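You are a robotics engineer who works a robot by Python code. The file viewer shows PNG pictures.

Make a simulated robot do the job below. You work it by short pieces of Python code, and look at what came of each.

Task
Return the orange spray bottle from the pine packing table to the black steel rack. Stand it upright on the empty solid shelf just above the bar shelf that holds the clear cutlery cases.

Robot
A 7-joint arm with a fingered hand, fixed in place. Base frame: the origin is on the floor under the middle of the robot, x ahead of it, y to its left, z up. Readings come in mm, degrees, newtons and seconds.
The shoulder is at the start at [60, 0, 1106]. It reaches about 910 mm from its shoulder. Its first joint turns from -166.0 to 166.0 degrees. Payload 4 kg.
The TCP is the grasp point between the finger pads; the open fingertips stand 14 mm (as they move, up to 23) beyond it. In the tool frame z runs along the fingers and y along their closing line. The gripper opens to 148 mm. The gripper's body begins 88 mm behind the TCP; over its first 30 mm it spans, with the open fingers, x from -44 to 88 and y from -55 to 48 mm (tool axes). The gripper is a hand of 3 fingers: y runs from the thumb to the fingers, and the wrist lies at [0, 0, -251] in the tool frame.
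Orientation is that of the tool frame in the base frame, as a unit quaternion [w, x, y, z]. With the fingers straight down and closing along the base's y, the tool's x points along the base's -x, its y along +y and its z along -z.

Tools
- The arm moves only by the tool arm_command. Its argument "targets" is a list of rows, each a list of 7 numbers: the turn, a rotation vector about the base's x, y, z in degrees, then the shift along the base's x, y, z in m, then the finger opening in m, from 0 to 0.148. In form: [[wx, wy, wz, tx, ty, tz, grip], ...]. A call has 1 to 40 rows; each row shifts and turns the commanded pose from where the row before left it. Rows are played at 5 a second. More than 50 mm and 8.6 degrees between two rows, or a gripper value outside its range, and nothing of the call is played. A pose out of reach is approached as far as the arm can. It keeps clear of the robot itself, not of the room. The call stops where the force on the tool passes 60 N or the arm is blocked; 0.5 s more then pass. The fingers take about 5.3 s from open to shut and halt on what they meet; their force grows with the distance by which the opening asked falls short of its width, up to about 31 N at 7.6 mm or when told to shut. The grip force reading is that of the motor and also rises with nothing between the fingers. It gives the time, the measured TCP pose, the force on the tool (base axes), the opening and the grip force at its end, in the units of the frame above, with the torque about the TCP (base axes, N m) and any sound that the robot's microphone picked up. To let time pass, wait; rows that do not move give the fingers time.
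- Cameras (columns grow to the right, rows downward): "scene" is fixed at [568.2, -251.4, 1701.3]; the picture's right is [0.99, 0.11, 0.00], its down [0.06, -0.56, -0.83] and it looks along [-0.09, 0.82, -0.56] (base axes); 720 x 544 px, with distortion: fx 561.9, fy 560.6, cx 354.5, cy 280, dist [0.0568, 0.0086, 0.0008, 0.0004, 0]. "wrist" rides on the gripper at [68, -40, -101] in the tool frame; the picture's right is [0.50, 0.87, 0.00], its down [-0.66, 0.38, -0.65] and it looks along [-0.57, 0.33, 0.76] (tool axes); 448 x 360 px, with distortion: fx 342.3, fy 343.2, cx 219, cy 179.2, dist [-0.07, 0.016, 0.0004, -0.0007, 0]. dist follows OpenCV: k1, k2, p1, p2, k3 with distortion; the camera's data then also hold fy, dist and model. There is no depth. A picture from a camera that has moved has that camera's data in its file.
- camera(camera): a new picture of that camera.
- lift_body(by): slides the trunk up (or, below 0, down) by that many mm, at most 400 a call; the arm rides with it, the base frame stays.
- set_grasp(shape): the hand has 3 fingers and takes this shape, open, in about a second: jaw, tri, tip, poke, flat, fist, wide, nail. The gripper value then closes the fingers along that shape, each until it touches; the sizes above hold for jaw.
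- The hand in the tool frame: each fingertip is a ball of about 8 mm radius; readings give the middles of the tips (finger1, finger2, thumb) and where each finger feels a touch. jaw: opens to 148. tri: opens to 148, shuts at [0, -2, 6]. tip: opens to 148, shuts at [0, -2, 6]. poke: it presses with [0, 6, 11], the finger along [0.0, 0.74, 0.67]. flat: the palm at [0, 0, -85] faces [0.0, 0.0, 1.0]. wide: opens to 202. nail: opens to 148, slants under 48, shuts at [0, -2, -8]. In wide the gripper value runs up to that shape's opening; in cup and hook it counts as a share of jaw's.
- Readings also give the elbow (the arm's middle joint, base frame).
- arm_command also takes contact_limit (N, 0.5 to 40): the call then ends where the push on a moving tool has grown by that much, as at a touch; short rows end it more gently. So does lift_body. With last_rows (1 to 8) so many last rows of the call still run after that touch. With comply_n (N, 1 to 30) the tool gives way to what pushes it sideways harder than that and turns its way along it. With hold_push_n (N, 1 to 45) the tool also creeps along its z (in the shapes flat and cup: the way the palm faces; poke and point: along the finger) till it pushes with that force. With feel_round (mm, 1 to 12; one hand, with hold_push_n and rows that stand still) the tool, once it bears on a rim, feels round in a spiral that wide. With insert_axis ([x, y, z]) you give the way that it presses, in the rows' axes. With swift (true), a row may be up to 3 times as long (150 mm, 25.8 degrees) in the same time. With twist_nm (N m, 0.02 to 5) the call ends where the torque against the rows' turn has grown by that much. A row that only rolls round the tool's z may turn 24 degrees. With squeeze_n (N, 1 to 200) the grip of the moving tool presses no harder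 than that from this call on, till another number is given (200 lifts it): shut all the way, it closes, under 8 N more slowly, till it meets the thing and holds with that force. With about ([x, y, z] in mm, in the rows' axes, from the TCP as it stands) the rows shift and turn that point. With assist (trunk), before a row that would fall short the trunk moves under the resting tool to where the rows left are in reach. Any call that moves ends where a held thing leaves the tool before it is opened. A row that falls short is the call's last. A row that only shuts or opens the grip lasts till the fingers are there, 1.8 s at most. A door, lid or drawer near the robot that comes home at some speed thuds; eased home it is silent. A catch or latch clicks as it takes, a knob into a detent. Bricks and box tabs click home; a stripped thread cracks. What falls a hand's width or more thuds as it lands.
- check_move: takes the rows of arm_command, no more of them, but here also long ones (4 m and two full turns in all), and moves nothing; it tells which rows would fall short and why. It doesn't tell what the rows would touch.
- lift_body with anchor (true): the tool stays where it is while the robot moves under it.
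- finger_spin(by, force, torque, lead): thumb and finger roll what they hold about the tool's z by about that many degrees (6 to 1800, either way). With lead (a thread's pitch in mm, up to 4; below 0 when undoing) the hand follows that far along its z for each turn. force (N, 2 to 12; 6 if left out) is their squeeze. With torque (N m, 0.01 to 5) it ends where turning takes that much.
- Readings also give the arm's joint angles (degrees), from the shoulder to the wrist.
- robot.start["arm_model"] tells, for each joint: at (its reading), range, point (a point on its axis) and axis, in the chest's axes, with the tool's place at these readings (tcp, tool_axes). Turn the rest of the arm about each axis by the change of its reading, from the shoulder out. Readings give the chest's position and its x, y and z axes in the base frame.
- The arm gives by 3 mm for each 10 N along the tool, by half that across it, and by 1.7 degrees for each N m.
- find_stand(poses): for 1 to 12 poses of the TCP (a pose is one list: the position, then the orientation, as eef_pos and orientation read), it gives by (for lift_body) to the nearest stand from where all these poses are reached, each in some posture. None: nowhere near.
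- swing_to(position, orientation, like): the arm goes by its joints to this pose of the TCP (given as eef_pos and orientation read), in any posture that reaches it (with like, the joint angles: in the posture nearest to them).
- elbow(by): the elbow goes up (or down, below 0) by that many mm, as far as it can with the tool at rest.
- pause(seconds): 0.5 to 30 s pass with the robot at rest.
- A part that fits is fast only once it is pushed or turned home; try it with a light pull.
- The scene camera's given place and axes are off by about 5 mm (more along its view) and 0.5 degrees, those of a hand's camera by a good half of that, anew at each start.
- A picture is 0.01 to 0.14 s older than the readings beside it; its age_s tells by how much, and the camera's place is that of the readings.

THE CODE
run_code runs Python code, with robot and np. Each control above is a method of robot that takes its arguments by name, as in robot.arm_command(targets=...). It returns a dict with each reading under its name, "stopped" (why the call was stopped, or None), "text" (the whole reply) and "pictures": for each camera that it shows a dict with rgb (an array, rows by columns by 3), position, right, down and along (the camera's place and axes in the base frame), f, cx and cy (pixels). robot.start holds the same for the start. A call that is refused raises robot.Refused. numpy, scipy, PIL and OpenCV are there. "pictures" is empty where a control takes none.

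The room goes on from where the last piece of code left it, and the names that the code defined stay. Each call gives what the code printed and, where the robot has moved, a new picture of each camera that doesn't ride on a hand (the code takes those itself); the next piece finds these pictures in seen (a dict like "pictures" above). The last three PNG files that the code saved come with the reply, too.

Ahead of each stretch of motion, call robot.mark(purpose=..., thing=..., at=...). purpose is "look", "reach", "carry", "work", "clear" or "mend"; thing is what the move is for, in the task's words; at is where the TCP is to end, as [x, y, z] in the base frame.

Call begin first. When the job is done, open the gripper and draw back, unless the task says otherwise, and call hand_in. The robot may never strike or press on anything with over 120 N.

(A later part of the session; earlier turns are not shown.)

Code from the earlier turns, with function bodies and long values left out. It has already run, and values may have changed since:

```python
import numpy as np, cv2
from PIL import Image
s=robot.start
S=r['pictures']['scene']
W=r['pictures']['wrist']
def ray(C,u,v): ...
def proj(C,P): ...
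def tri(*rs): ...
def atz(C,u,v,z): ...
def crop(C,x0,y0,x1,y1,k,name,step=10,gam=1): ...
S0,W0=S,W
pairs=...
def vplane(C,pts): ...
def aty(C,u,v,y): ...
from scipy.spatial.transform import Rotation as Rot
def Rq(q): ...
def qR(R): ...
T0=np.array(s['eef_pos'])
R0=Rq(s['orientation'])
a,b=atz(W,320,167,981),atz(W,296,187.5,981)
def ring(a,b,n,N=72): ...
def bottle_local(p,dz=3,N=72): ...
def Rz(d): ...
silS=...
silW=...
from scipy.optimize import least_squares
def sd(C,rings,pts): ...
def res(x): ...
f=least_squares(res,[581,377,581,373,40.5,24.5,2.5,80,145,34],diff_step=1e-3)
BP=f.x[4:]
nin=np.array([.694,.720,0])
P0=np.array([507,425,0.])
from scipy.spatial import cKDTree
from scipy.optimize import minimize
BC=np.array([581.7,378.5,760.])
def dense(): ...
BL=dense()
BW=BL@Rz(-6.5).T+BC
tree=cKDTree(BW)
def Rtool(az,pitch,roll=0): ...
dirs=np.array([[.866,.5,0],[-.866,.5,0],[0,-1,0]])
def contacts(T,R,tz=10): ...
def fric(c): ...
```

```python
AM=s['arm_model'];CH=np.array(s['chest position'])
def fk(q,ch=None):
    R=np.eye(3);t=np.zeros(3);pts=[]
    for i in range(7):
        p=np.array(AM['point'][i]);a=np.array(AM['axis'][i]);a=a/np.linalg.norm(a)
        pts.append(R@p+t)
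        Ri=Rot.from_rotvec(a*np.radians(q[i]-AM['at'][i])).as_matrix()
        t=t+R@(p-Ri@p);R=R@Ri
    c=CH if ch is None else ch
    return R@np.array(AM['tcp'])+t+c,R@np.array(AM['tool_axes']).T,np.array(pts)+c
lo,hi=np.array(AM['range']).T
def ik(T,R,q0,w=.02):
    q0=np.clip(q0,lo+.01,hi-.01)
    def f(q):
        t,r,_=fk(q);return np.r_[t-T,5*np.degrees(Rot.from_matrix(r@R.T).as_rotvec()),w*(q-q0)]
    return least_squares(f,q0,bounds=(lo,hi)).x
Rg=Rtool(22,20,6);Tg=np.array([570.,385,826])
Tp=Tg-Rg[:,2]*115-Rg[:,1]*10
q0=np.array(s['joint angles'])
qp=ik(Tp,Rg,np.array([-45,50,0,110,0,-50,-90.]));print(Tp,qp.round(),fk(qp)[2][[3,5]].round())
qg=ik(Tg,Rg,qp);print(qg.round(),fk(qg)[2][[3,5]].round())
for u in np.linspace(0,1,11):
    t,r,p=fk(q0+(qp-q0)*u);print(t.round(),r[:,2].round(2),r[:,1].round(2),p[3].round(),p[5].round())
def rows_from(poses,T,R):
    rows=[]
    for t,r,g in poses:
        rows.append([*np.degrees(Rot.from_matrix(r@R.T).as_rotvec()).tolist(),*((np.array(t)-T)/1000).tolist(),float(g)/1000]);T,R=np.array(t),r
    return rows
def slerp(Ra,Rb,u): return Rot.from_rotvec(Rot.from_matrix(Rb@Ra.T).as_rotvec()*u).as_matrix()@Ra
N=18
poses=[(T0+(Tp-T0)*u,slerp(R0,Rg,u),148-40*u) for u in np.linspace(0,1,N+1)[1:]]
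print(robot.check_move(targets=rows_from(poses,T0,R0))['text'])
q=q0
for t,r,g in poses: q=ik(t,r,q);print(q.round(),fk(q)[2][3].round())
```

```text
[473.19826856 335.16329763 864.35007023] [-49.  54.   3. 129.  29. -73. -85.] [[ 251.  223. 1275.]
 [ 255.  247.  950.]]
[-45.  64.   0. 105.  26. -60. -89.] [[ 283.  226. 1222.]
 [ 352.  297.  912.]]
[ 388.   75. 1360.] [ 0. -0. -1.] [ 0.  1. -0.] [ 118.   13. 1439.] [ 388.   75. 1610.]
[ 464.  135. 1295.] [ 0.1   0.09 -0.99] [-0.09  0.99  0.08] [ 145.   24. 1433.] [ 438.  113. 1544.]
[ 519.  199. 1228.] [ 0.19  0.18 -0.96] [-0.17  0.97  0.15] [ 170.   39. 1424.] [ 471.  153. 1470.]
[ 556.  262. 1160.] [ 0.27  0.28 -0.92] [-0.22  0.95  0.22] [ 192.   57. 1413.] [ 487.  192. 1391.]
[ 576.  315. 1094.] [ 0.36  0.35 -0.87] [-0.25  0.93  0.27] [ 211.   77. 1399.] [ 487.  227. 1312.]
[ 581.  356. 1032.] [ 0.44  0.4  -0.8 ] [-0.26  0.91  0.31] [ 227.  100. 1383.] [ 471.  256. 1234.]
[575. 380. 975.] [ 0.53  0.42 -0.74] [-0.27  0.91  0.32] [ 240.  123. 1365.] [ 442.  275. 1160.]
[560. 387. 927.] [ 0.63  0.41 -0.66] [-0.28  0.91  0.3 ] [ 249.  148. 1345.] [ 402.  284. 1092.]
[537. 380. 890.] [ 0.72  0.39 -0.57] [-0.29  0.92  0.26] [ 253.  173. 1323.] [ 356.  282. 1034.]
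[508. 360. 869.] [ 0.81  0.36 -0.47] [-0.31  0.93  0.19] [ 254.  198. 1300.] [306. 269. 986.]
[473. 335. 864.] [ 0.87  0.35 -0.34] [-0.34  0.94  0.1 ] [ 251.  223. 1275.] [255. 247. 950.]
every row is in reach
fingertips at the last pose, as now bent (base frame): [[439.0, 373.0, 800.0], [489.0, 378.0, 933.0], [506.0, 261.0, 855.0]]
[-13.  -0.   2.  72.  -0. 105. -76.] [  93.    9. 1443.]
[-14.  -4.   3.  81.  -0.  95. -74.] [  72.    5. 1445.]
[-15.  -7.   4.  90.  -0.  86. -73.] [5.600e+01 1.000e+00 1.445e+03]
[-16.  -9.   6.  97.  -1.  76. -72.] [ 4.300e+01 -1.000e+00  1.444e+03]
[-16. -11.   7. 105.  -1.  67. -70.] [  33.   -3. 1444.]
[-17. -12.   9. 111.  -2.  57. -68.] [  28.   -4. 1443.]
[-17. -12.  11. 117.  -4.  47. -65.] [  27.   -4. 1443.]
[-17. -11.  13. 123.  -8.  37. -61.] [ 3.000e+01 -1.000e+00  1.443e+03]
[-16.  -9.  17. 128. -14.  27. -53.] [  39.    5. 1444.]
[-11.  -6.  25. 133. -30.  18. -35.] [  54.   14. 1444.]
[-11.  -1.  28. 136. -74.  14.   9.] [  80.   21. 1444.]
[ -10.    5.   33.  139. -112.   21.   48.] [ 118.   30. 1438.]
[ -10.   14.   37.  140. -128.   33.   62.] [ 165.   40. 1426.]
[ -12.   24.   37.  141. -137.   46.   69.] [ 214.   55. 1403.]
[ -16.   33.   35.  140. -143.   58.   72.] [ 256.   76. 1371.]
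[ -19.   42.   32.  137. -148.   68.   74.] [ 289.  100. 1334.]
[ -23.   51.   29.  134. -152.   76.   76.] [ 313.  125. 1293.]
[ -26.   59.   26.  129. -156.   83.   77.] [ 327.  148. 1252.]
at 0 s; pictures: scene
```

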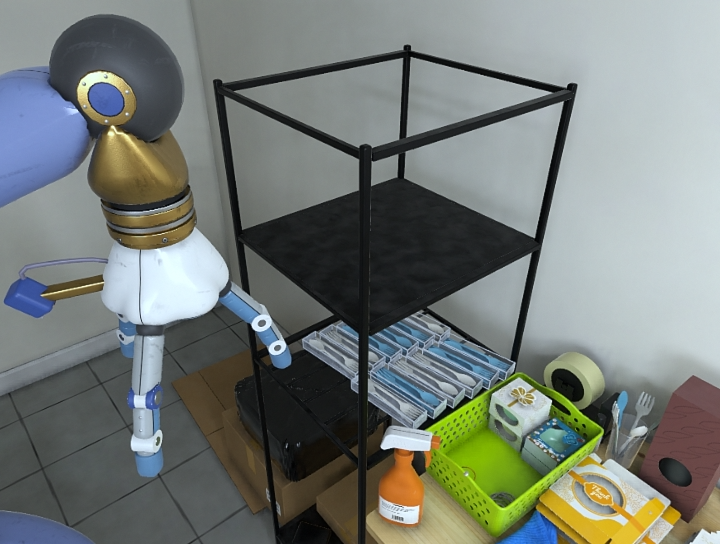

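```python
def ease(N,a=.25):
    t=(np.arange(N)+.5)/N;v=np.minimum(1,np.minimum(t/a,(1-t)/a));return np.cumsum(v)/v.sum()
poses=[];q=q0.copy()
for u in ease(20):
    T=T0+(Tp-T0)*u;qq=q0+(qp-q0)*u
    def f(x):
        z=qq.copy();z[[0,1,3]]=x;return fk(z)[0]-T
    x=least_squares(f,q[[0,1,3]]).x;q=qq.copy();q[[0,1,3]]=x
    poses.append((T,fk(q)[1],148-36*u))
poses[-1]=(Tp,Rg,112)
rows=rows_from(poses,T0,R0);A=np.array(rows)
print(np.linalg.norm(A[:,:3],axis=1).max(),np.linalg.norm(A[:,3:6],axis=1).max())
c=robot.check_move(targets=rows)['text'];print(c)
if 'every row is in reach' in c:
    robot.mark(purpose='reach',thing='orange spray bottle',at=Tg.tolist())
    r=robot.arm_command(targets=rows);print(r['text'])
    def look():
        global S,W
        S=robot.camera(camera='scene')['pictures']['scene'];W=robot.camera(camera='wrist')['pictures']['wrist']
    look();W1,S1,r1=W,S,r
    crop(W,0,0,448,360,2,'a.png',20);crop(S,220,380,460,544,5,'b.png',20)
```

```text
5.863261111170266 0.03764244029255855
every row is in reach
fingertips at the last pose, as now bent (base frame): [[438.0, 373.0, 800.0], [489.0, 378.0, 933.0], [506.0, 261.0, 855.0]]
t: 4.5
eef_pos: [473.7, 335.1, 863.6]
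orientation: [0.556, -0.112, 0.812, 0.139]
contact_force: [0.0, 0.6, 0.9]
torque: [-0.01, -0.01, 0.01]
width: 112.6
gripper_force: 0.0
shape: jaw
fingertips: [[56.0, 32.6, 5.5], [-54.9, 32.1, 5.1], [0.7, -63.5, 5.6]]
joint angles: [-48.2, 53.9, 3.6, 128.8, 28.8, -73.6, -85.2]
elbow: [253.3, 218.8, 1275.5]
joints allow a turn about the tool's z of: [350.0, -150.0]
trunk travel left (down, up): [-541.0, 49.0]
chest position: [-0.1, -0.2, 1105.8]
chest axes: [[1.0, 0.0, 0.0], [0.0, 1.0, -0.0001], [0.0, 0.0001, 1.0]]
at 4 s; pictures: scene, a.png, b.png
```

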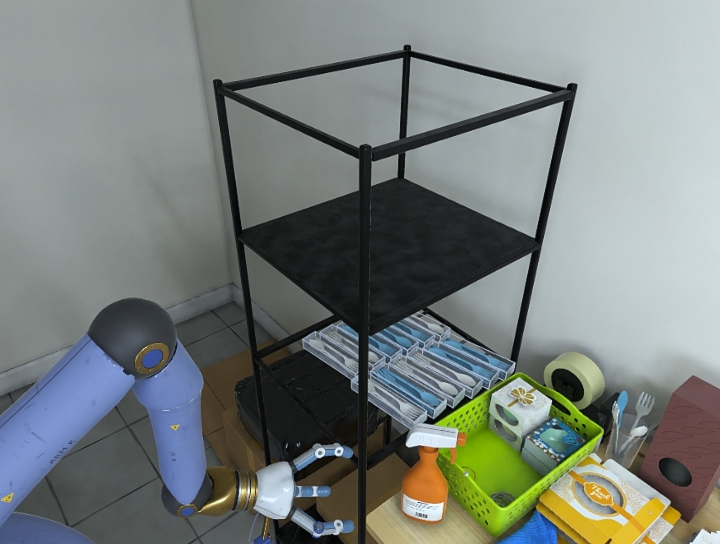

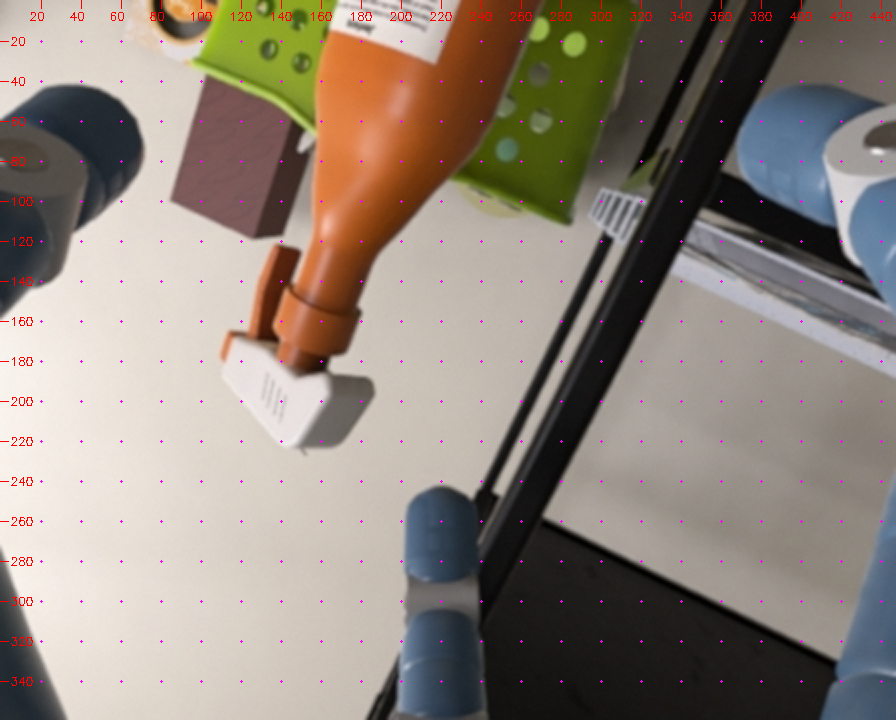

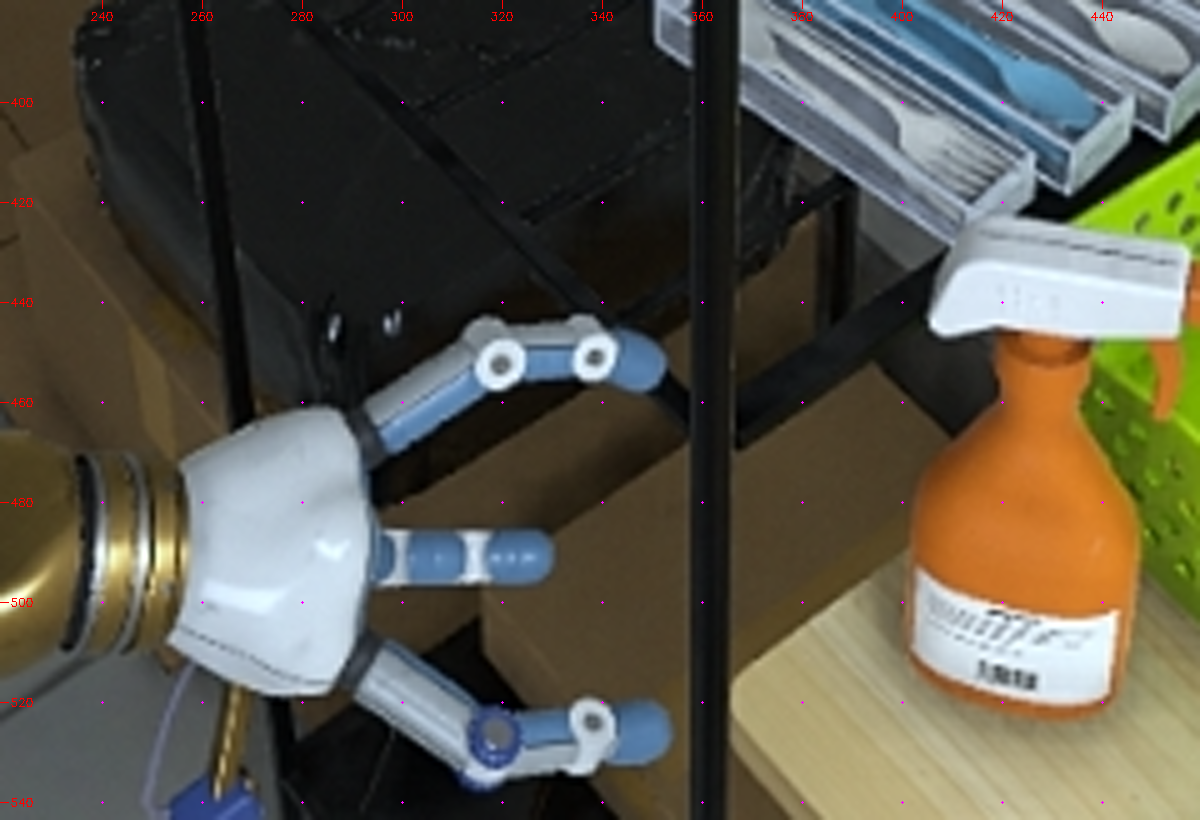

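```python
look()
crop(S,375,405,495,544,8,'a.png');crop(W,90,0,290,240,4,'b.png')
d=np.abs(S['rgb'].astype(int)-S0['rgb'].astype(int)).sum(2);Image.fromarray(np.clip(d*2,0,255).astype(np.uint8)).save('c.png')
print(min(tree.query(t+(dirs*(g/2+8)+[0,0,6])@R_.T)[0].min() for t,R_,g in poses))
```

```text
80.91253934673026
at 4 s; pictures: a.png, b.png, c.png
```

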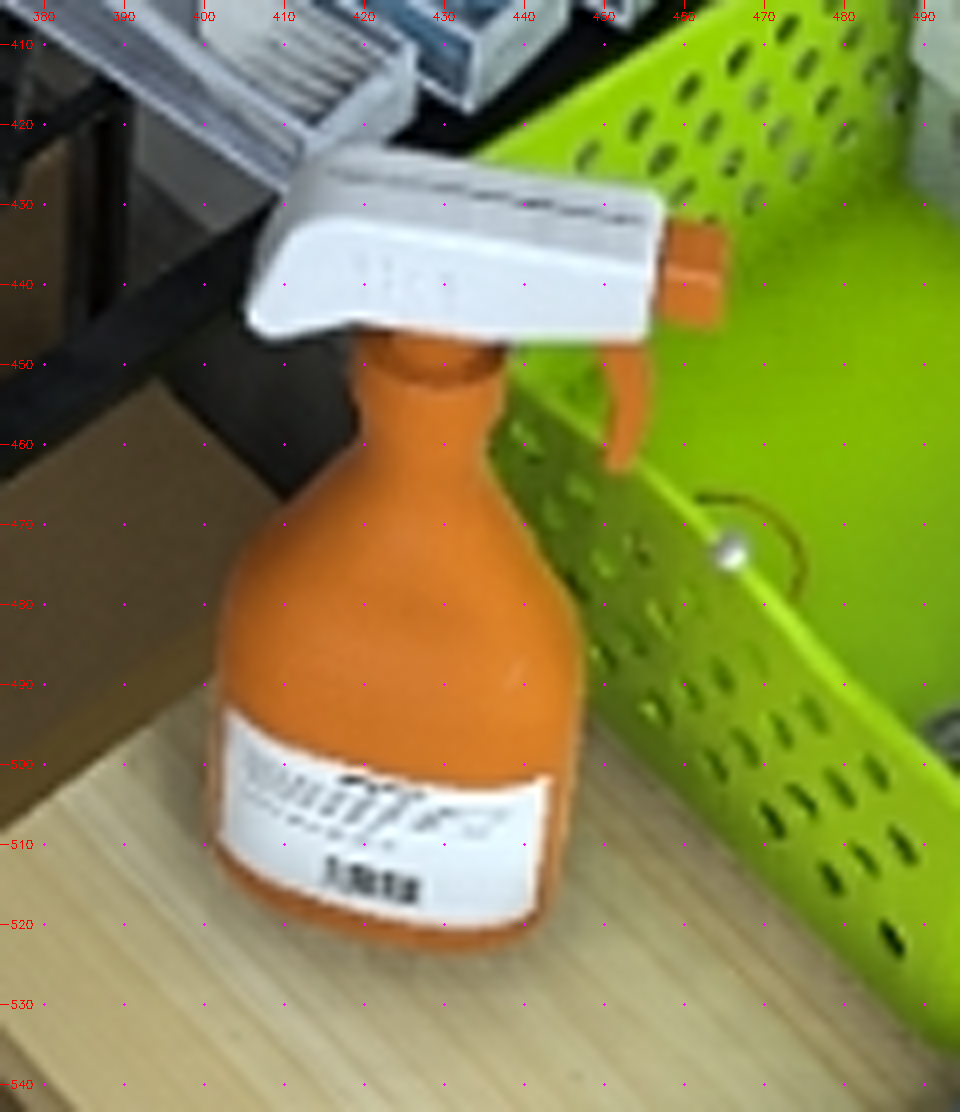

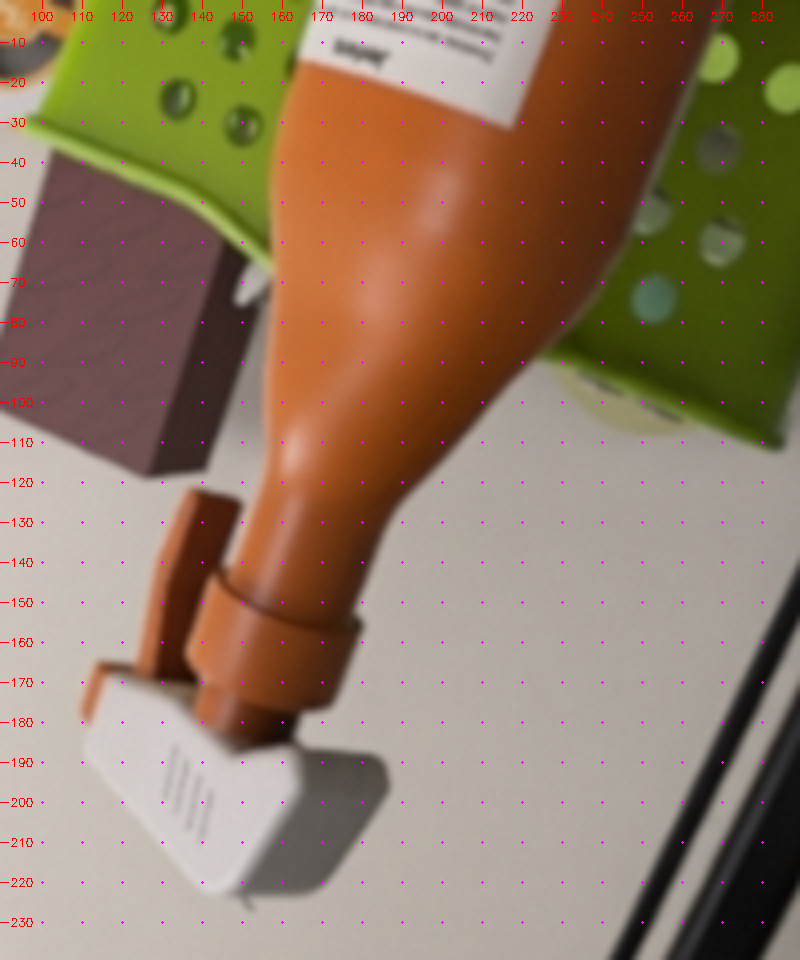

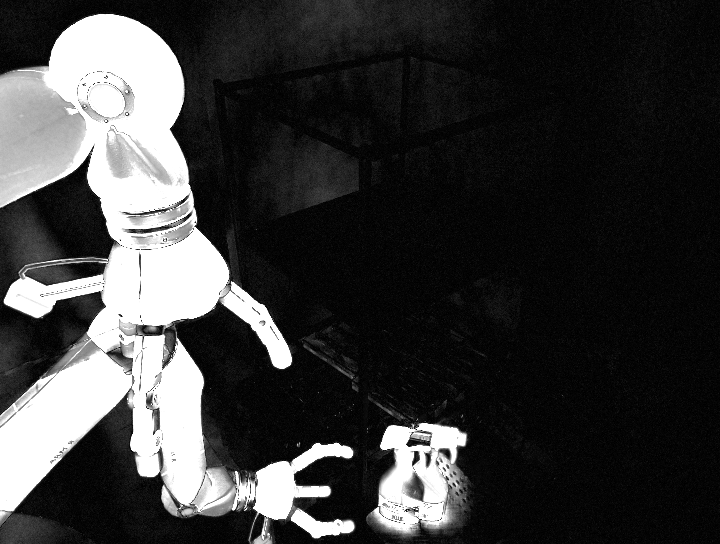

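```python
silS=[(419.5,459),(416,464),(410,469),(404.5,476),(402,484),(401.3,494),(400.8,508),(403,514),(412,520),(422,522.7),(432,523.5),(440,521.5),(444,515),(446,501),(447.5,489),(446.5,481),(443,473),(438.5,466),(435.7,460)]
silW=[(267,3),(260,27),(250,52),(243,67),(233,80),(220,92),(205,109),(190,125),(184,136),(180,147),(150,136),(156,120),(156,100),(157,80),(157.5,55),(159,35),(163.5,16),(166.5,3)]
def res(x):
    L=bottle_local(x[5:11])@Rz(x[4]).T
    return np.r_[sd(S,L+[x[0],x[1],760],silS),.5*np.array(sd(W,L+[x[2],x[3],x[11]],silW)),(x[7]-2.6)*1,(x[0]-x[2])*.3,(x[11]-760)*.3]
f=least_squares(res,[623,387,623,385,-6,*BP,760],diff_step=1e-3);print(f.x.round(1),f.fun.round(1));FX=f.x
for a,b in [((416,425.7),(455,432)),((419,431.5),(456,437.7))]:
    a,b=atz(S,*a,982),atz(S,*b,982);print(a,b,np.degrees(np.arctan2(*(b-a)[1::-1])))
print('label',tri(ray(S,402.8,493),ray(W,217.5,31.5)))
print('trigger',tri(ray(S,452,462.5),ray(W,143,123.5)))
print('pearl',tri(ray(S,466,473.3),ray(W0,273,175.5),ray(W,153,71)))
for p in [(372,20),(326,108),(288,182),(256,243),(389,20),(346,108),(305,182),(269,243)]:
    o,d=ray(W,*p);print('W',p,np.degrees(np.arctan2(d[1],d[0])))
print(W['position'],np.degrees(np.arctan2(426-W['position'][1],507-W['position'][0])))
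im=cv2.resize(W['rgb'],None,fx=2,fy=2)
for z in range(800,1160,20):
    for e in (-7.5,7.5):
        u,v=proj(W,[507+e*.8,426-e*.6,z])[0];cv2.circle(im,(int(u*2+1),int(v*2+1)),2,(255,0,0),-1)
for k in np.linspace(0,1,20):
    for z in (1140,1155):
        u,v=proj(W,[814-272*k,720+279*k,z])[0];cv2.circle(im,(int(u*2+1),int(v*2+1)),2,(255,255,0),-1)
Image.fromarray(im).save('a.png')
print('basket bottom',atz(S0,425,471,760),atz(S0,490,535,760),'corner',tri(ray(W,285,111),ray(W0,325,166)))
T1=np.array(r1['eef_pos']);R1=Rq(r1['orientation'])
print(proj(S,T1+np.array(r1['fingertips'])@R1.T))
e=R1@dirs[1];n=np.cross(e,R1[:,2]);n*=np.sign(n@(S['position']-T1))
for p in [(319.5,452.5),(338.5,451)]:
    o,d=ray(S,*p);P=o+d*np.dot(T1+n*9-o,n)/np.dot(d,n);print(p,round(np.dot(P-T1,e),1),round((P-T1)@R1[:,2],1))
for p in [(293,466),(347,452)]:
    o,d=ray(S,*p);P=o+d*np.dot(T1-o,n)/np.dot(d,n);print(p,round(np.dot(P-T1,e),1),round((P-T1)@R1[:,2],1))
```

```text
[623.8 394.3 626.3 388.9  -1.4  40.4  30.1   2.6  69.4 128.9  32.1 760.7] [-0.   0.3 -0.2  0.2 -0.3 -0.3 -0.1 -0.   0.3 -0.1 -0.4 -0.7  0.4  0.4
  0.4 -0.  -0.7 -0.8  0.3  1.1 -0.3 -0.4 -0.1 -0.1  0.7  0.2  0.2  0.4
  0.3  0.6  0.8 -0.   0.5  0.4  0.4  0.3 -0.4  0.  -0.7  0.2]
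[599.1 393.1 982. ] [662.2 387.2 982. ] -5.34176058746657
[604.1 381.5 982. ] [663.3 375.7 982. ] -5.595580017615604
label (array([586.5, 380.1, 815.6]), [3.4, 3.4])
trigger (array([664.7, 383.1, 908.8]), [2.0, 2.0])
pearl (array([693.7, 392.9, 866.6]), [5.5, 2.3, 7.6])
W (372, 20) 49.53692899840355
W (326, 108) 49.15982076928431
W (288, 182) 48.99035305358983
W (256, 243) 48.79444556308825
W (389, 20) 51.744040755445326
W (346, 108) 51.92190942567143
W (305, 182) 51.494936025375836
W (269, 243) 50.838468224982314
[373.3 260.4 831.5] 51.083733042564376
basket bottom [628.2 478.4 760. ] [742.7 358.  760. ] corner (array([620.3, 493.8, 848.6]), [0.6, 0.6])
[[325.41190566 495.31722835]
 [346.97358134 457.9825413 ]
 [348.2870662  530.69457966]]
(319.5, 452.5) 76.4 -50.7
(338.5, 451) 79.6 -17.4
(293, 466) 48.7 -88.2
(347, 452) 74.2 2.8
at 4 s; pictures: a.png
```

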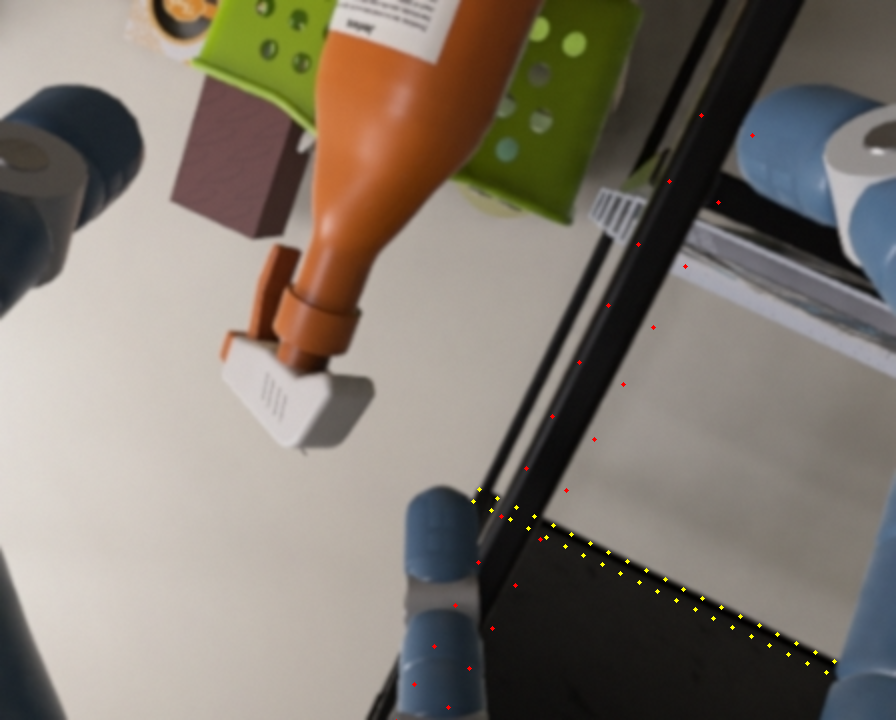

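```python
W1,S1=W,S
def corr(C,x):
    M=np.stack([C['right'],C['down'],C['along']],1);M2=M@Rot.from_rotvec(np.radians(x[3:6])).as_matrix()
    D=dict(C);D['position']=np.array(C['position'])+M@x[:3];D['right'],D['down'],D['along']=M2.T;return D
tips0=T0+np.array(s['fingertips'])@R0.T;tips1=T1+np.array(r1['fingertips'])@R1.T
print(proj(W1,tips1))
obsS=[(129,349),(281,359.5),(148.5,465),(325,491),(347,452),(348,526.3)]
obsW=[(395,68),(220,260),(43,70)]
feat=[{'S':a,'W0':b} for k,(a,b) in pairs.items() if k in('barcode','nozzle','tail','trigger tip','label tl','label bl','table corner','headfront top','bow')]
feat+=[{'S':(466,473.3),'W0':(273,175.5)},{'S':(402.8,493),'W1':(217.5,31.5)},{'S':(452,462),'W1':(143,123.5)},{'S':(406.5,444.5),'W1':(164,190)},{'S':(455.5,447),'W1':(115,167)},{'S':(538,246),'W0':(375,353),'W1':(241,247)}]
posts={'S':[(365,150),(364.5,240),(363,340),(362,420),(361.5,540)],'W0':[(333,108),(360,160),(392,226),(420,285)],'W1':[(380.5,20),(336,108),(296.5,182),(262.5,243)]}
def cams(x): return {'S':corr(S0,x[:6]),'W0':corr(W0,x[6:12]),'W1':corr(W1,x[6:12])}
X0=[tri(*[ray(cams(np.zeros(12))[k],*v) for k,v in f_.items()])[0] for f_ in feat]
def ba(x):
    C=cams(x);o=[x[:6]/[5,5,8,.5,.5,.5],x[6:12]/[3,3,4,.3,.3,.3]]
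    o.append((proj(C['S'],np.r_[tips0,tips1])-obsS).ravel()/1.);o.append((proj(C['W1'],tips1)-obsW).ravel()/3)
    for i,f_ in enumerate(feat):
        for k,v in f_.items(): o.append((proj(C[k],x[14+3*i:17+3*i])[0]-v)/(1.5 if k=='W1' else 1))
    for k,ps in posts.items():
        for p in ps:
            a,d=ray(C[k],*p);v=x[12:14]-a[:2];o.append([(v[0]*d[1]-v[1]*d[0])/np.linalg.norm(d[:2])/2])
    return np.concatenate(o)
b=least_squares(ba,np.r_[np.zeros(12),507,426,np.ravel(X0)]);CX=b.x;print(CX[:14].round(2));print(CX[14:].reshape(-1,3).round(1));print(b.fun.round(1))
C=cams(CX);S,W=C['S'],C['W1']
def look():
    global S,W
    S=corr(robot.camera(camera='scene')['pictures']['scene'],CX[:6]);W=corr(robot.camera(camera='wrist')['pictures']['wrist'],CX[6:12])
look()
def res(x):
    L=bottle_local(x[4:])@Rz(x[3]).T+x[:3]
    return np.r_[sd(S,L,silS),.5*np.array(sd(W,L,silW)),(x[6]-2.6)*1,(x[3]+5.5)/1]
f=least_squares(res,[623,387,757,-5.5,*BP],diff_step=1e-3);print(f.x.round(1),f.fun.round(1));FX=f.x
```

```text
[[386.65318374  72.88211331]
 [219.5507376  252.10884579]
 [ 55.64004869  71.78796859]]
[ 4.1000e-01  4.1500e+00 -4.8800e+00 -1.0000e-01 -2.0000e-02 -5.0000e-02
  1.2600e+00 -8.1000e-01  7.0300e+00  2.0000e-01 -3.2000e-01 -2.0000e-02
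  5.0803e+02  4.1999e+02]
[[ 578.4  347.2  783.6]
 [ 632.5  364.7  969.7]
 [ 545.2  370.3  937.9]
 [ 622.1  364.2  909. ]
 [ 543.8  362.5  821.3]
 [ 544.6  362.7  770.6]
 [ 522.5  357.4  753.8]
 [ 625.3  371.8  973.7]
 [ 813.7  583.8  872.1]
 [ 693.3  391.2  864.8]
 [ 586.   376.8  814.9]
 [ 664.9  381.3  905.9]
 [ 587.8  383.8  932.7]
 [ 666.5  370.9  954. ]
 [ 818.6  723.  1143.2]]
[ 0.1  0.8 -0.6 -0.2 -0.  -0.1  0.4 -0.3  1.8  0.7 -1.1 -0.1  1.2  0.1
 -0.4 -0.6 -0.6  0.4  0.3 -0.2 -0.2  1.5  0.  -0.8  0.2  0.6 -0.4 -0.6
  0.2 -0.3 -0.1  0.1  0.1  0.2 -0.   0.1  0.   0.1 -0.1  0.3  0.2  0.4
 -0.   0.1  0.   0.1  0.1 -0.2 -0.1 -0.2 -0.1  0.2  0.1  0.2 -0.1  0.1
  0.1  0.2  0.2 -0.5 -0.3 -0.6 -0.   0.2  0.2  0.2 -0.2  0.4  0.3  0.5
 -0.2 -0.6 -0.2 -0.3 -0.3 -0.7 -0.4 -0.5  0.5  0.8  0.4  0.5  0.2  0.4
  0.3  0.3 -0.  -1.2 -0.2 -1.1 -0.6 -0.3  0.3 -0.1  0.1  0.2 -0.7 -0.1
  0.5  0.2 -0.   0.5  0.3 -0.2 -1. ]
[625.3 388.9 751.   -5.4  40.2  27.5   2.7  75.4 135.8  32.4] [-0.1  0.8  0.3  0.3 -0.4 -0.4 -0.  -0.1 -0.  -0.2  0.  -0.1  0.2  0.2
  0.3 -0.1 -0.5 -0.4  0.3  1.2 -0.1 -0.3 -0.4 -0.7  0.2 -0.2  0.   0.6
  0.5  0.8  0.8 -0.3  0.   0.2  0.3  0.2 -0.4  0.1  0.1]
at 4 s; pictures: none, as the robot has not moved
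```

```python
BP=FX[4:];BC=np.array([625.3,388.5,752.]);BL=dense();BW=BL@Rz(-5.5).T+BC;tree=cKDTree(BW)
POST=np.array([508,420.]);NIN=np.array([.72,.694,0]);SIDE=np.array([-.694,.72,0])
e=R1@dirs[1];n=np.cross(e,R1[:,2]);n*=np.sign(n@(S['position']-T1))
for p,off in [((293,466),0),((319.5,452.5),9),((338.5,451),9),((347,452),0)]:
    o,d=ray(S,*p);P=o+d*np.dot(T1+n*off-o,n)/np.dot(d,n);print(p,round(np.dot(P-T1,e),1),round((P-T1)@R1[:,2],1))
def hand(g):
    r=g/2+8;prof=np.array([[36,-95],[70+(r-64)*.3,-51],[r+7,-16],[r,5.5]]);o=[]
    for d in dirs:
        for a,b in zip(prof[:-1],prof[1:]):
            for u in np.linspace(0,1,8): p=a+(b-a)*u;o.append([*(d[:2]*p[0]),p[1],9 if p[1]<-5 else 8])
    for z in(-88,-100,-115,-136):
        for t in np.linspace(0,6.28,36): o.append([48*np.cos(t),48*np.sin(t),z,0])
    o.append([68,-40,-101,22]);return np.array(o)
def clear(T,R,g):
    H=hand(g);P=H[:,:3]@R.T+T;r=H[:,3]
    ontab=((P-[522,357,0])@NIN>-r)&((P-[522,357,0])@SIDE<r)
    return dict(post=(np.linalg.norm(P[:,:2]-POST,axis=1)-r-7).min().round(1),bottle=[(tree.query(P[i*24:i*24+24])[0]-r[i*24:i*24+24]).min().round(1).item() for i in range(3)],table=(P[ontab,2]-r[ontab]-753).min().round(1) if ontab.any() else 99,basket=(-(P-[693,391,0])@NIN-r).min().round(1))
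for az in (20,23,26):
  for pitch,roll in ((20,6),(25,7),(30,8)):
    for fw in (0,3):
        R=Rtool(az,pitch,roll);best=None
        for lat in np.arange(4,18,.5):
            T=BC+[0,0,61]+R[:,1]*lat+np.array([np.cos(np.radians(az)),np.sin(np.radians(az)),0])*fw-R[:,2]*5.5;c=contacts(T,R,5.5)
            if c is None: continue
            e=abs((c[0][0]+c[1][0])/2-c[2][0])
            if best is None or e<best[0]: best=(e,lat,c,T)
        print(az,pitch,roll,fw,'lat',best[1],best[3].round(1),[float(x[0]) for x in best[2]],fric(best[2]),{k:np.array(v).tolist() for k,v in clear(best[3],R,112).items()})
```

```text
(293, 466) 40.7 -86.9
(319.5, 452.5) 68.6 -49.1
(338.5, 451) 71.9 -15.6
(347, 452) 66.5 4.8
20 20 6 0 lat 10.0 [617.4 396.2 815.9] [52.5, 43.5, 48.0] (22, array([54., 49., 23.])) {'post': 4.8, 'bottle': [6.8, 12.4, 15.3], 'table': 4.3, 'basket': 9.3}
20 20 6 3 lat 9.0 [620.5 396.3 815.8] [53.75, 43.0, 48.0] (21, array([58., 48., 16.])) {'post': 6.2, 'bottle': [5.8, 12.4, 15.5], 'table': 4.2, 'basket': 7.0}
20 25 7 0 lat 9.5 [617.9 395.8 816.4] [52.0, 43.25, 47.25] (23, array([53., 52., 23.])) {'post': 5.9, 'bottle': [7.6, 12.5, 15.9], 'table': 6.7, 'basket': 5.3}
20 25 7 3 lat 9.0 [620.8 396.4 816.3] [52.75, 41.75, 47.75] (25, array([55., 50., 17.])) {'post': 6.8, 'bottle': [6.8, 12.3, 15.6], 'table': 6.7, 'basket': 2.8}
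20 30 8 0 lat 9.0 [618.4 395.5 816.8] [51.25, 42.75, 46.75] (24, array([49., 52., 22.])) {'post': 6.5, 'bottle': [8.6, 11.9, 16.5], 'table': 9.4, 'basket': 1.4}
20 30 8 3 lat 8.5 [621.3 396.  816.8] [52.25, 41.25, 47.25] (25, array([50., 51., 18.])) {'post': 6.4, 'bottle': [7.6, 11.7, 16.2], 'table': 9.3, 'basket': -1.1}
23 20 6 0 lat 10.0 [617.  395.8 815.9] [53.75, 43.5, 48.5] (24, array([57., 49., 23.])) {'post': 10.3, 'bottle': [6.1, 12.3, 14.6], 'table': 4.3, 'basket': 10.6}
23 20 6 3 lat 9.0 [620.1 396.  815.8] [55.25, 42.75, 48.5] (25, array([60., 49., 17.])) {'post': 10.9, 'bottle': [5.0, 12.3, 14.8], 'table': 4.2, 'basket': 8.2}
23 25 7 0 lat 9.5 [617.5 395.4 816.4] [53.0, 43.0, 48.0] (26, array([52., 53., 23.])) {'post': 10.4, 'bottle': [6.9, 12.4, 15.2], 'table': 6.7, 'basket': 6.5}
23 25 7 3 lat 8.5 [620.6 395.7 816.3] [55.0, 42.0, 48.0] (27, array([54., 49., 22.])) {'post': 11.7, 'bottle': [5.5, 11.8, 15.4], 'table': 6.6, 'basket': 4.1}
23 30 8 0 lat 9.0 [618.  395.1 816.8] [52.25, 42.5, 47.25] (25, array([49., 48., 23.])) {'post': 11.6, 'bottle': [8.0, 11.8, 15.9], 'table': 9.4, 'basket': 2.4}
23 30 8 3 lat 8.0 [621.1 395.3 816.7] [54.25, 41.5, 47.25] (26, array([48., 50., 19.])) {'post': 12.6, 'bottle': [6.4, 11.2, 16.0], 'table': 9.3, 'basket': 0.0}
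26 20 6 0 lat 10.0 [616.6 395.3 815.9] [55.0, 43.5, 49.25] (27, array([55., 49., 24.])) {'post': 15.1, 'bottle': [5.4, 12.1, 13.9], 'table': 4.3, 'basket': 12.0}
26 20 6 3 lat 9.0 [619.7 395.7 815.8] [56.5, 42.75, 49.25] (28, array([57., 50., 20.])) {'post': 16.3, 'bottle': [4.2, 12.2, 14.1], 'table': 4.2, 'basket': 9.5}
26 25 7 0 lat 9.5 [617.1 395.  816.4] [54.25, 42.75, 48.5] (27, array([51., 49., 24.])) {'post': 15.6, 'bottle': [6.3, 12.3, 14.5], 'table': 6.7, 'basket': 7.7}
26 25 7 3 lat 8.5 [620.2 395.4 816.3] [56.25, 41.75, 48.75] (28, array([55., 51., 23.])) {'post': 16.3, 'bottle': [4.8, 11.7, 14.7], 'table': 6.6, 'basket': 5.2}
26 30 8 0 lat 9.0 [617.7 394.7 816.8] [53.25, 42.25, 48.0] (26, array([47., 50., 24.])) {'post': 15.8, 'bottle': [7.4, 11.7, 15.2], 'table': 9.4, 'basket': 3.5}
26 30 8 3 lat 8.0 [620.7 395.1 816.7] [55.25, 41.0, 48.0] (27, array([48., 47., 19.])) {'post': 17.1, 'bottle': [5.8, 11.1, 15.3], 'table': 9.3, 'basket': 1.0}
at 4 s; pictures: none, as the robot has not moved
```

```python
Rg=Rtool(23,22,6);Tg=np.array([618,396,817.])
poses=[(T1+(Tg-T1)*u-Rg[:,1]*4*np.sin(np.pi*u),slerp(R1,Rg,u),112) for u in ease(10,.35)]
ok=True
for p in poses:
    c=clear(*p);print(p[0].round(),{k:np.array(v).tolist() for k,v in c.items()});ok&=min(c['post'],*c['bottle'],c['table'],c['basket'])>4
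if ok:
    robot.mark(purpose='reach',thing='orange spray bottle',at=Tg.tolist())
    r=robot.arm_command(targets=rows_from(poses,T1,R1));print(r['text'])
    look();crop(W,0,0,448,360,2,'a.png',20);crop(S,300,400,500,544,6,'b.png',20)
```

```text
[477. 336. 863.] {'post': 38.3, 'bottle': [127.1, 113.9, 123.0], 'table': 99, 'basket': 152.5}
[487. 339. 859.] {'post': 32.7, 'bottle': [117.2, 103.7, 113.5], 'table': 99, 'basket': 143.2}
[503. 345. 854.] {'post': 27.4, 'bottle': [100.9, 86.3, 98.2], 'table': 99, 'basket': 127.6}
[525. 353. 847.] {'post': 23.3, 'bottle': [78.4, 62.3, 77.9], 'table': 99, 'basket': 105.6}
[547. 362. 840.] {'post': 15.1, 'bottle': [56.6, 39.5, 59.2], 'table': 70.6, 'basket': 83.4}
[569. 372. 833.] {'post': 10.5, 'bottle': [36.0, 19.3, 42.9], 'table': 63.6, 'basket': 60.7}
[591. 382. 826.] {'post': 9.8, 'bottle': [17.8, 7.7, 29.2], 'table': 56.6, 'basket': 37.8}
[606. 390. 821.] {'post': 10.7, 'bottle': [8.6, 9.5, 20.3], 'table': 9.8, 'basket': 21.3}
[615. 394. 818.] {'post': 10.9, 'bottle': [6.1, 12.1, 15.9], 'table': 6.9, 'basket': 11.3}
[618. 396. 817.] {'post': 10.2, 'bottle': [6.0, 13.3, 14.6], 'table': 5.9, 'basket': 8.0}
t: 7.0
eef_pos: [616.3, 395.4, 818.4]
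orientation: [0.543, -0.124, 0.819, 0.138]
contact_force: [-0.4, -0.3, 0.7]
torque: [-0.01, 0.0, 0.02]
width: 112.6
gripper_force: 0.1
shape: jaw
fingertips: [[56.0, 32.6, 5.5], [-54.9, 32.1, 5.1], [0.7, -63.5, 5.6]]
joint angles: [-42.3, 66.5, -0.7, 95.5, 22.7, -51.1, -91.1]
elbow: [296.5, 217.7, 1206.6]
joints allow a turn about the tool's z of: [350.0, -210.0]
trunk travel left (down, up): [-541.0, 49.0]
chest position: [0.0, -0.2, 1106.3]
chest axes: [[1.0, 0.0, -0.0001], [0.0, 1.0, -0.0002], [0.0001, 0.0002, 1.0]]
at 7 s; pictures: scene, a.png, b.png
```

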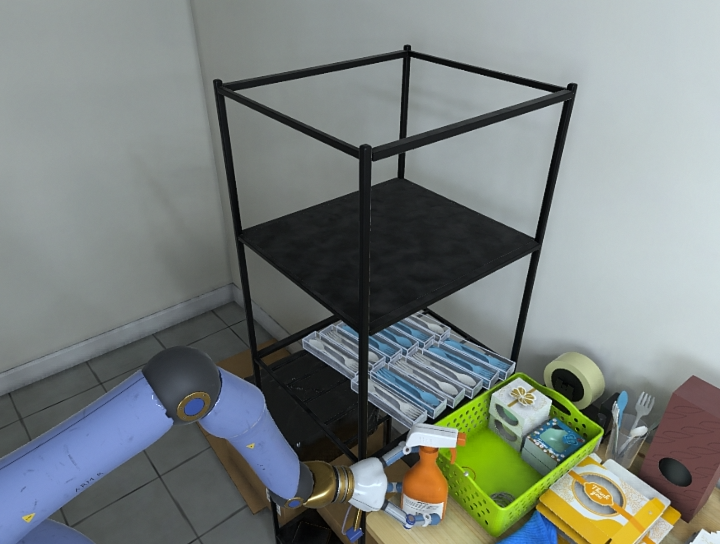

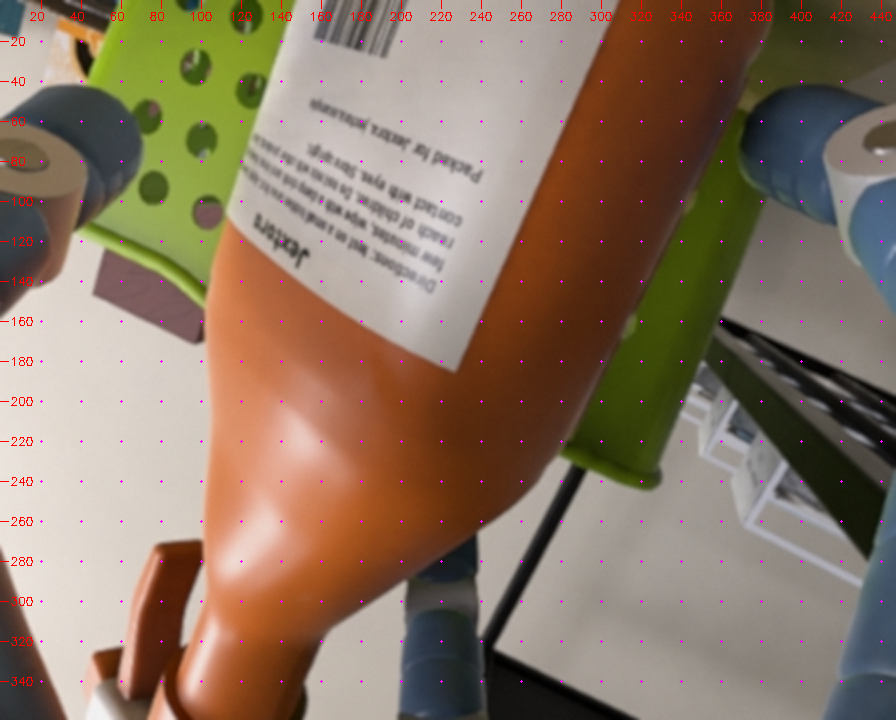

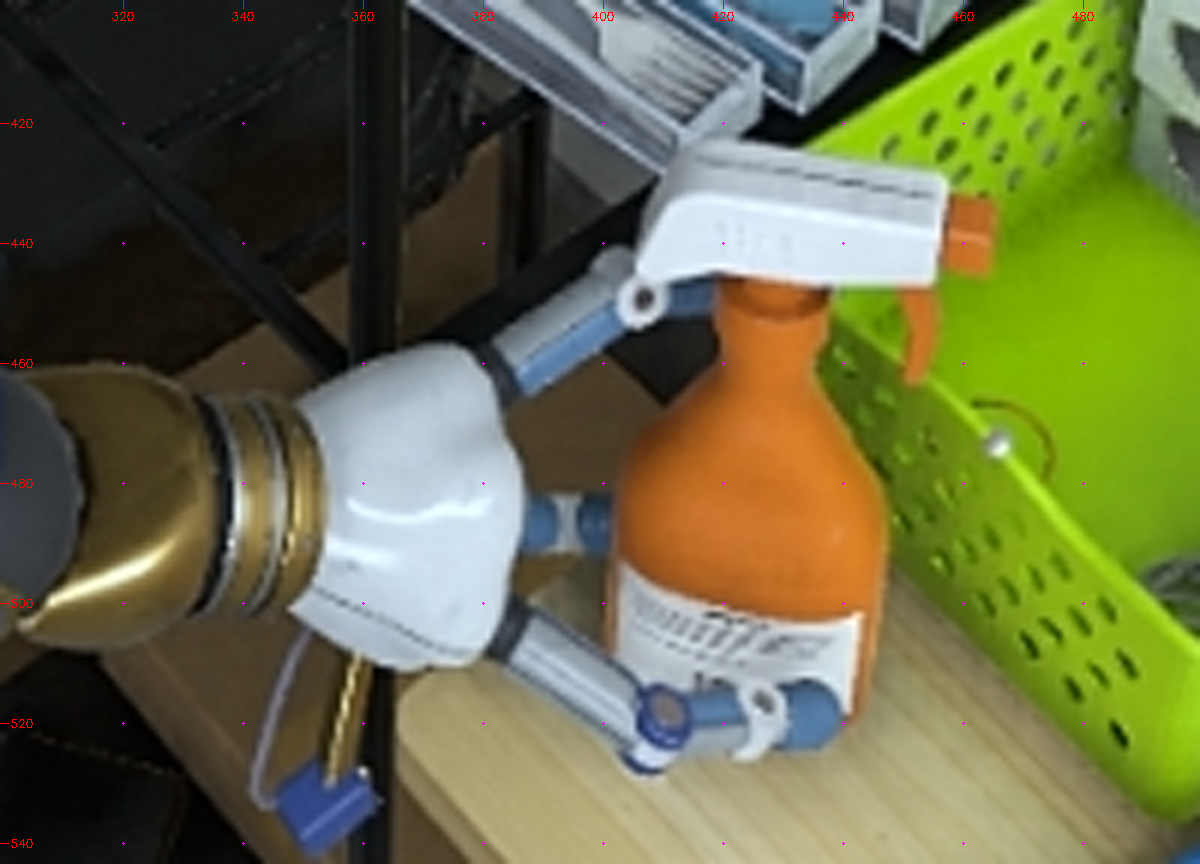

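```python
W2,S2,r2=W,S,r
print('label',tri(ray(S,402.8,493),ray(cams(CX)['W1'],217.5,31.5),ray(W,228,185)))
robot.mark(purpose='reach',thing='orange spray bottle',at=Tg.tolist())
r=robot.arm_command(targets=[[0,0,0,0,0,0,.072]]);print(r['text'])
look();crop(W,0,0,448,360,2,'a.png',20);crop(S,300,400,500,544,6,'b.png',20)
```

```text
label (array([585.9, 377.6, 814. ]), [1.3, 1.1, 1.6])
t: 8.7
eef_pos: [616.0, 395.7, 818.8]
orientation: [0.543, -0.124, 0.819, 0.138]
contact_force: [-0.4, 0.7, 0.9]
mean force: [-0.11, 0.15, 0.0]
torque: [0.06, 0.05, 0.01]
width: 62.6
gripper_force: 6.5
shape: jaw
fingertips: [[23.3, 20.2, 3.4], [-22.2, 17.6, 3.0], [-0.3, -44.1, 5.8]]
touch: [[22.0, 13.9, 2.7], [-20.7, 12.7, 0.9], [-0.5, -39.0, 7.1]]
joint angles: [-42.3, 66.5, -0.6, 95.6, 22.7, -51.1, -91.1]
elbow: [297.2, 218.2, 1211.1]
joints allow a turn about the tool's z of: [350.0, -210.0]
trunk travel left (down, up): [-541.0, 49.0]
chest position: [-0.2, -0.3, 1106.4]
chest axes: [[1.0, 0.0, 0.0001], [0.0, 1.0, -0.0001], [-0.0001, 0.0001, 1.0]]
at 9 s; pictures: scene, a.png, b.png
```

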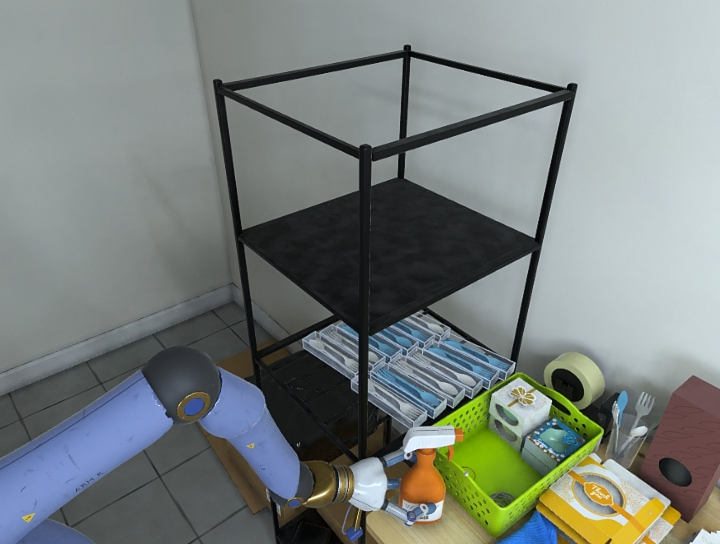

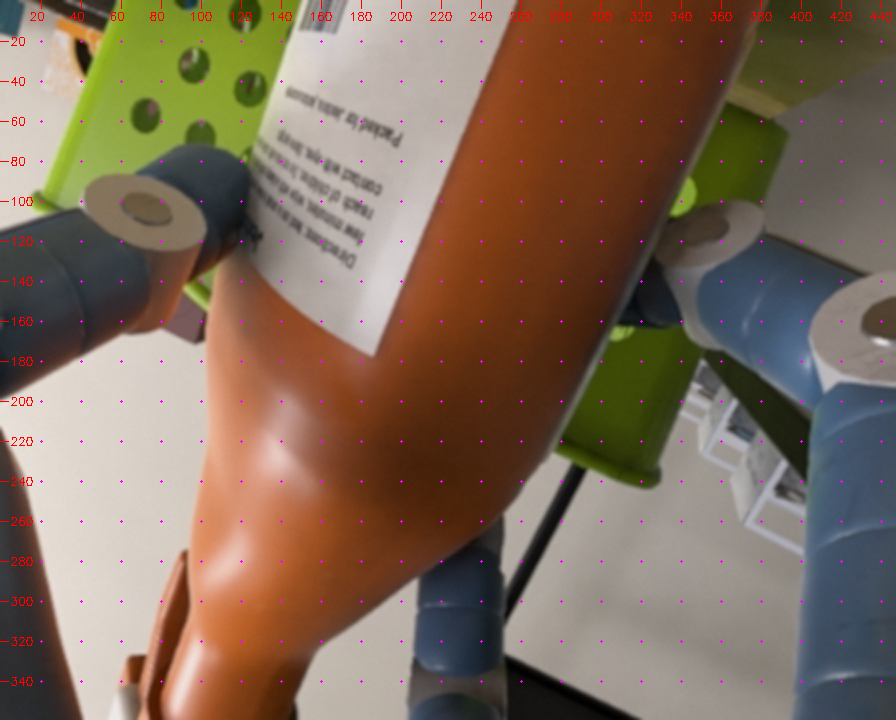

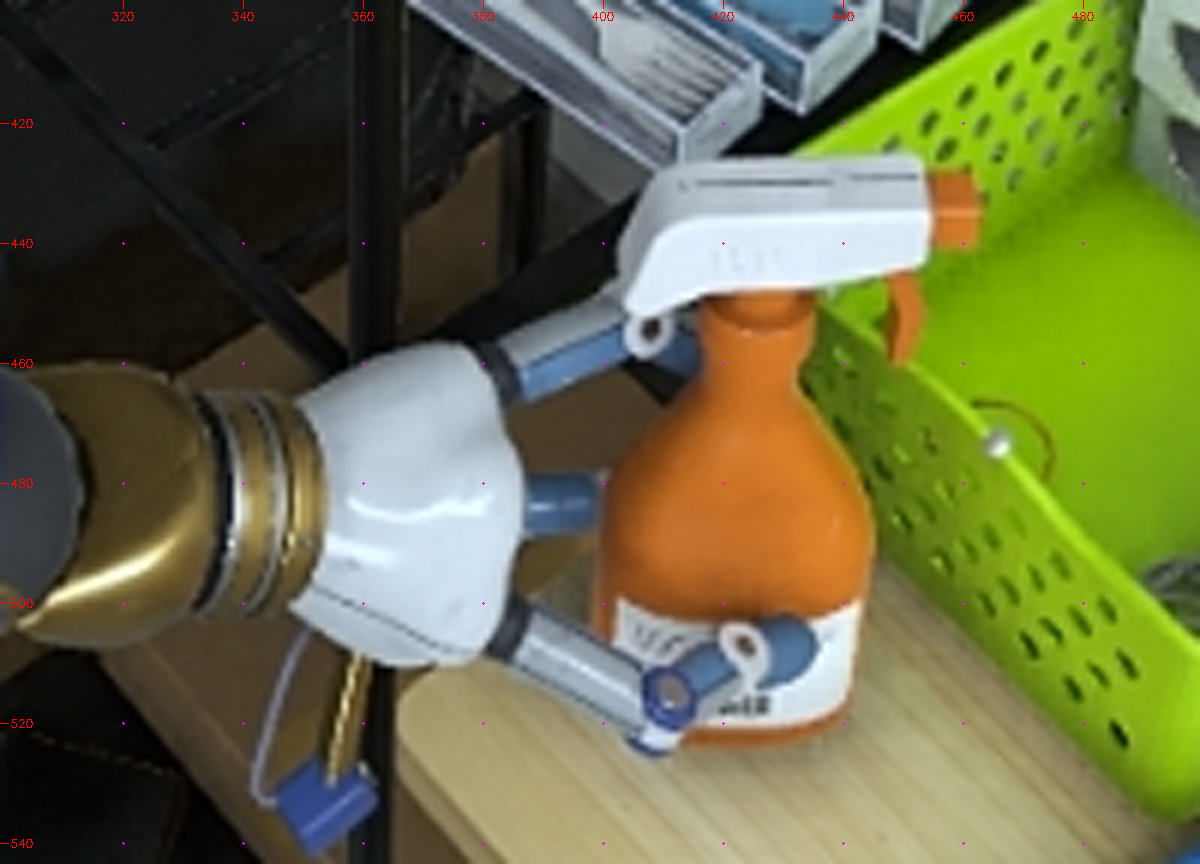

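```python
r=robot.arm_command(targets=[[0,0,0,0,0,0,.054]],squeeze_n=16);print(r['text'])
look();crop(W,0,0,448,360,2,'a.png',20);crop(S,300,400,500,544,6,'b.png',20)
```

```text
t: 9.4
eef_pos: [616.4, 395.9, 818.6]
orientation: [0.543, -0.124, 0.819, 0.137]
contact_force: [0.7, 1.5, 1.0]
mean force: [0.94, 0.44, 0.58]
torque: [-0.02, -0.03, -0.03]
width: 65.1
gripper_force: 16.0
shape: jaw
fingertips: [[32.4, 18.4, 5.5], [-29.2, 15.4, 5.5], [-0.2, -43.9, 4.3]]
touch: [[30.7, 12.7, 3.9], [-29.2, 9.7, 4.0], [0.1, -39.4, 6.8]]
joint angles: [-42.3, 66.5, -0.7, 95.5, 22.8, -51.1, -91.2]
elbow: [299.8, 216.2, 1205.6]
joints allow a turn about the tool's z of: [350.0, -210.0]
trunk travel left (down, up): [-541.0, 49.0]
chest position: [0.0, -0.2, 1106.3]
chest axes: [[1.0, 0.0001, -0.0001], [-0.0001, 1.0, -0.0002], [0.0001, 0.0002, 1.0]]
at 9 s; pictures: scene, a.png, b.png
```

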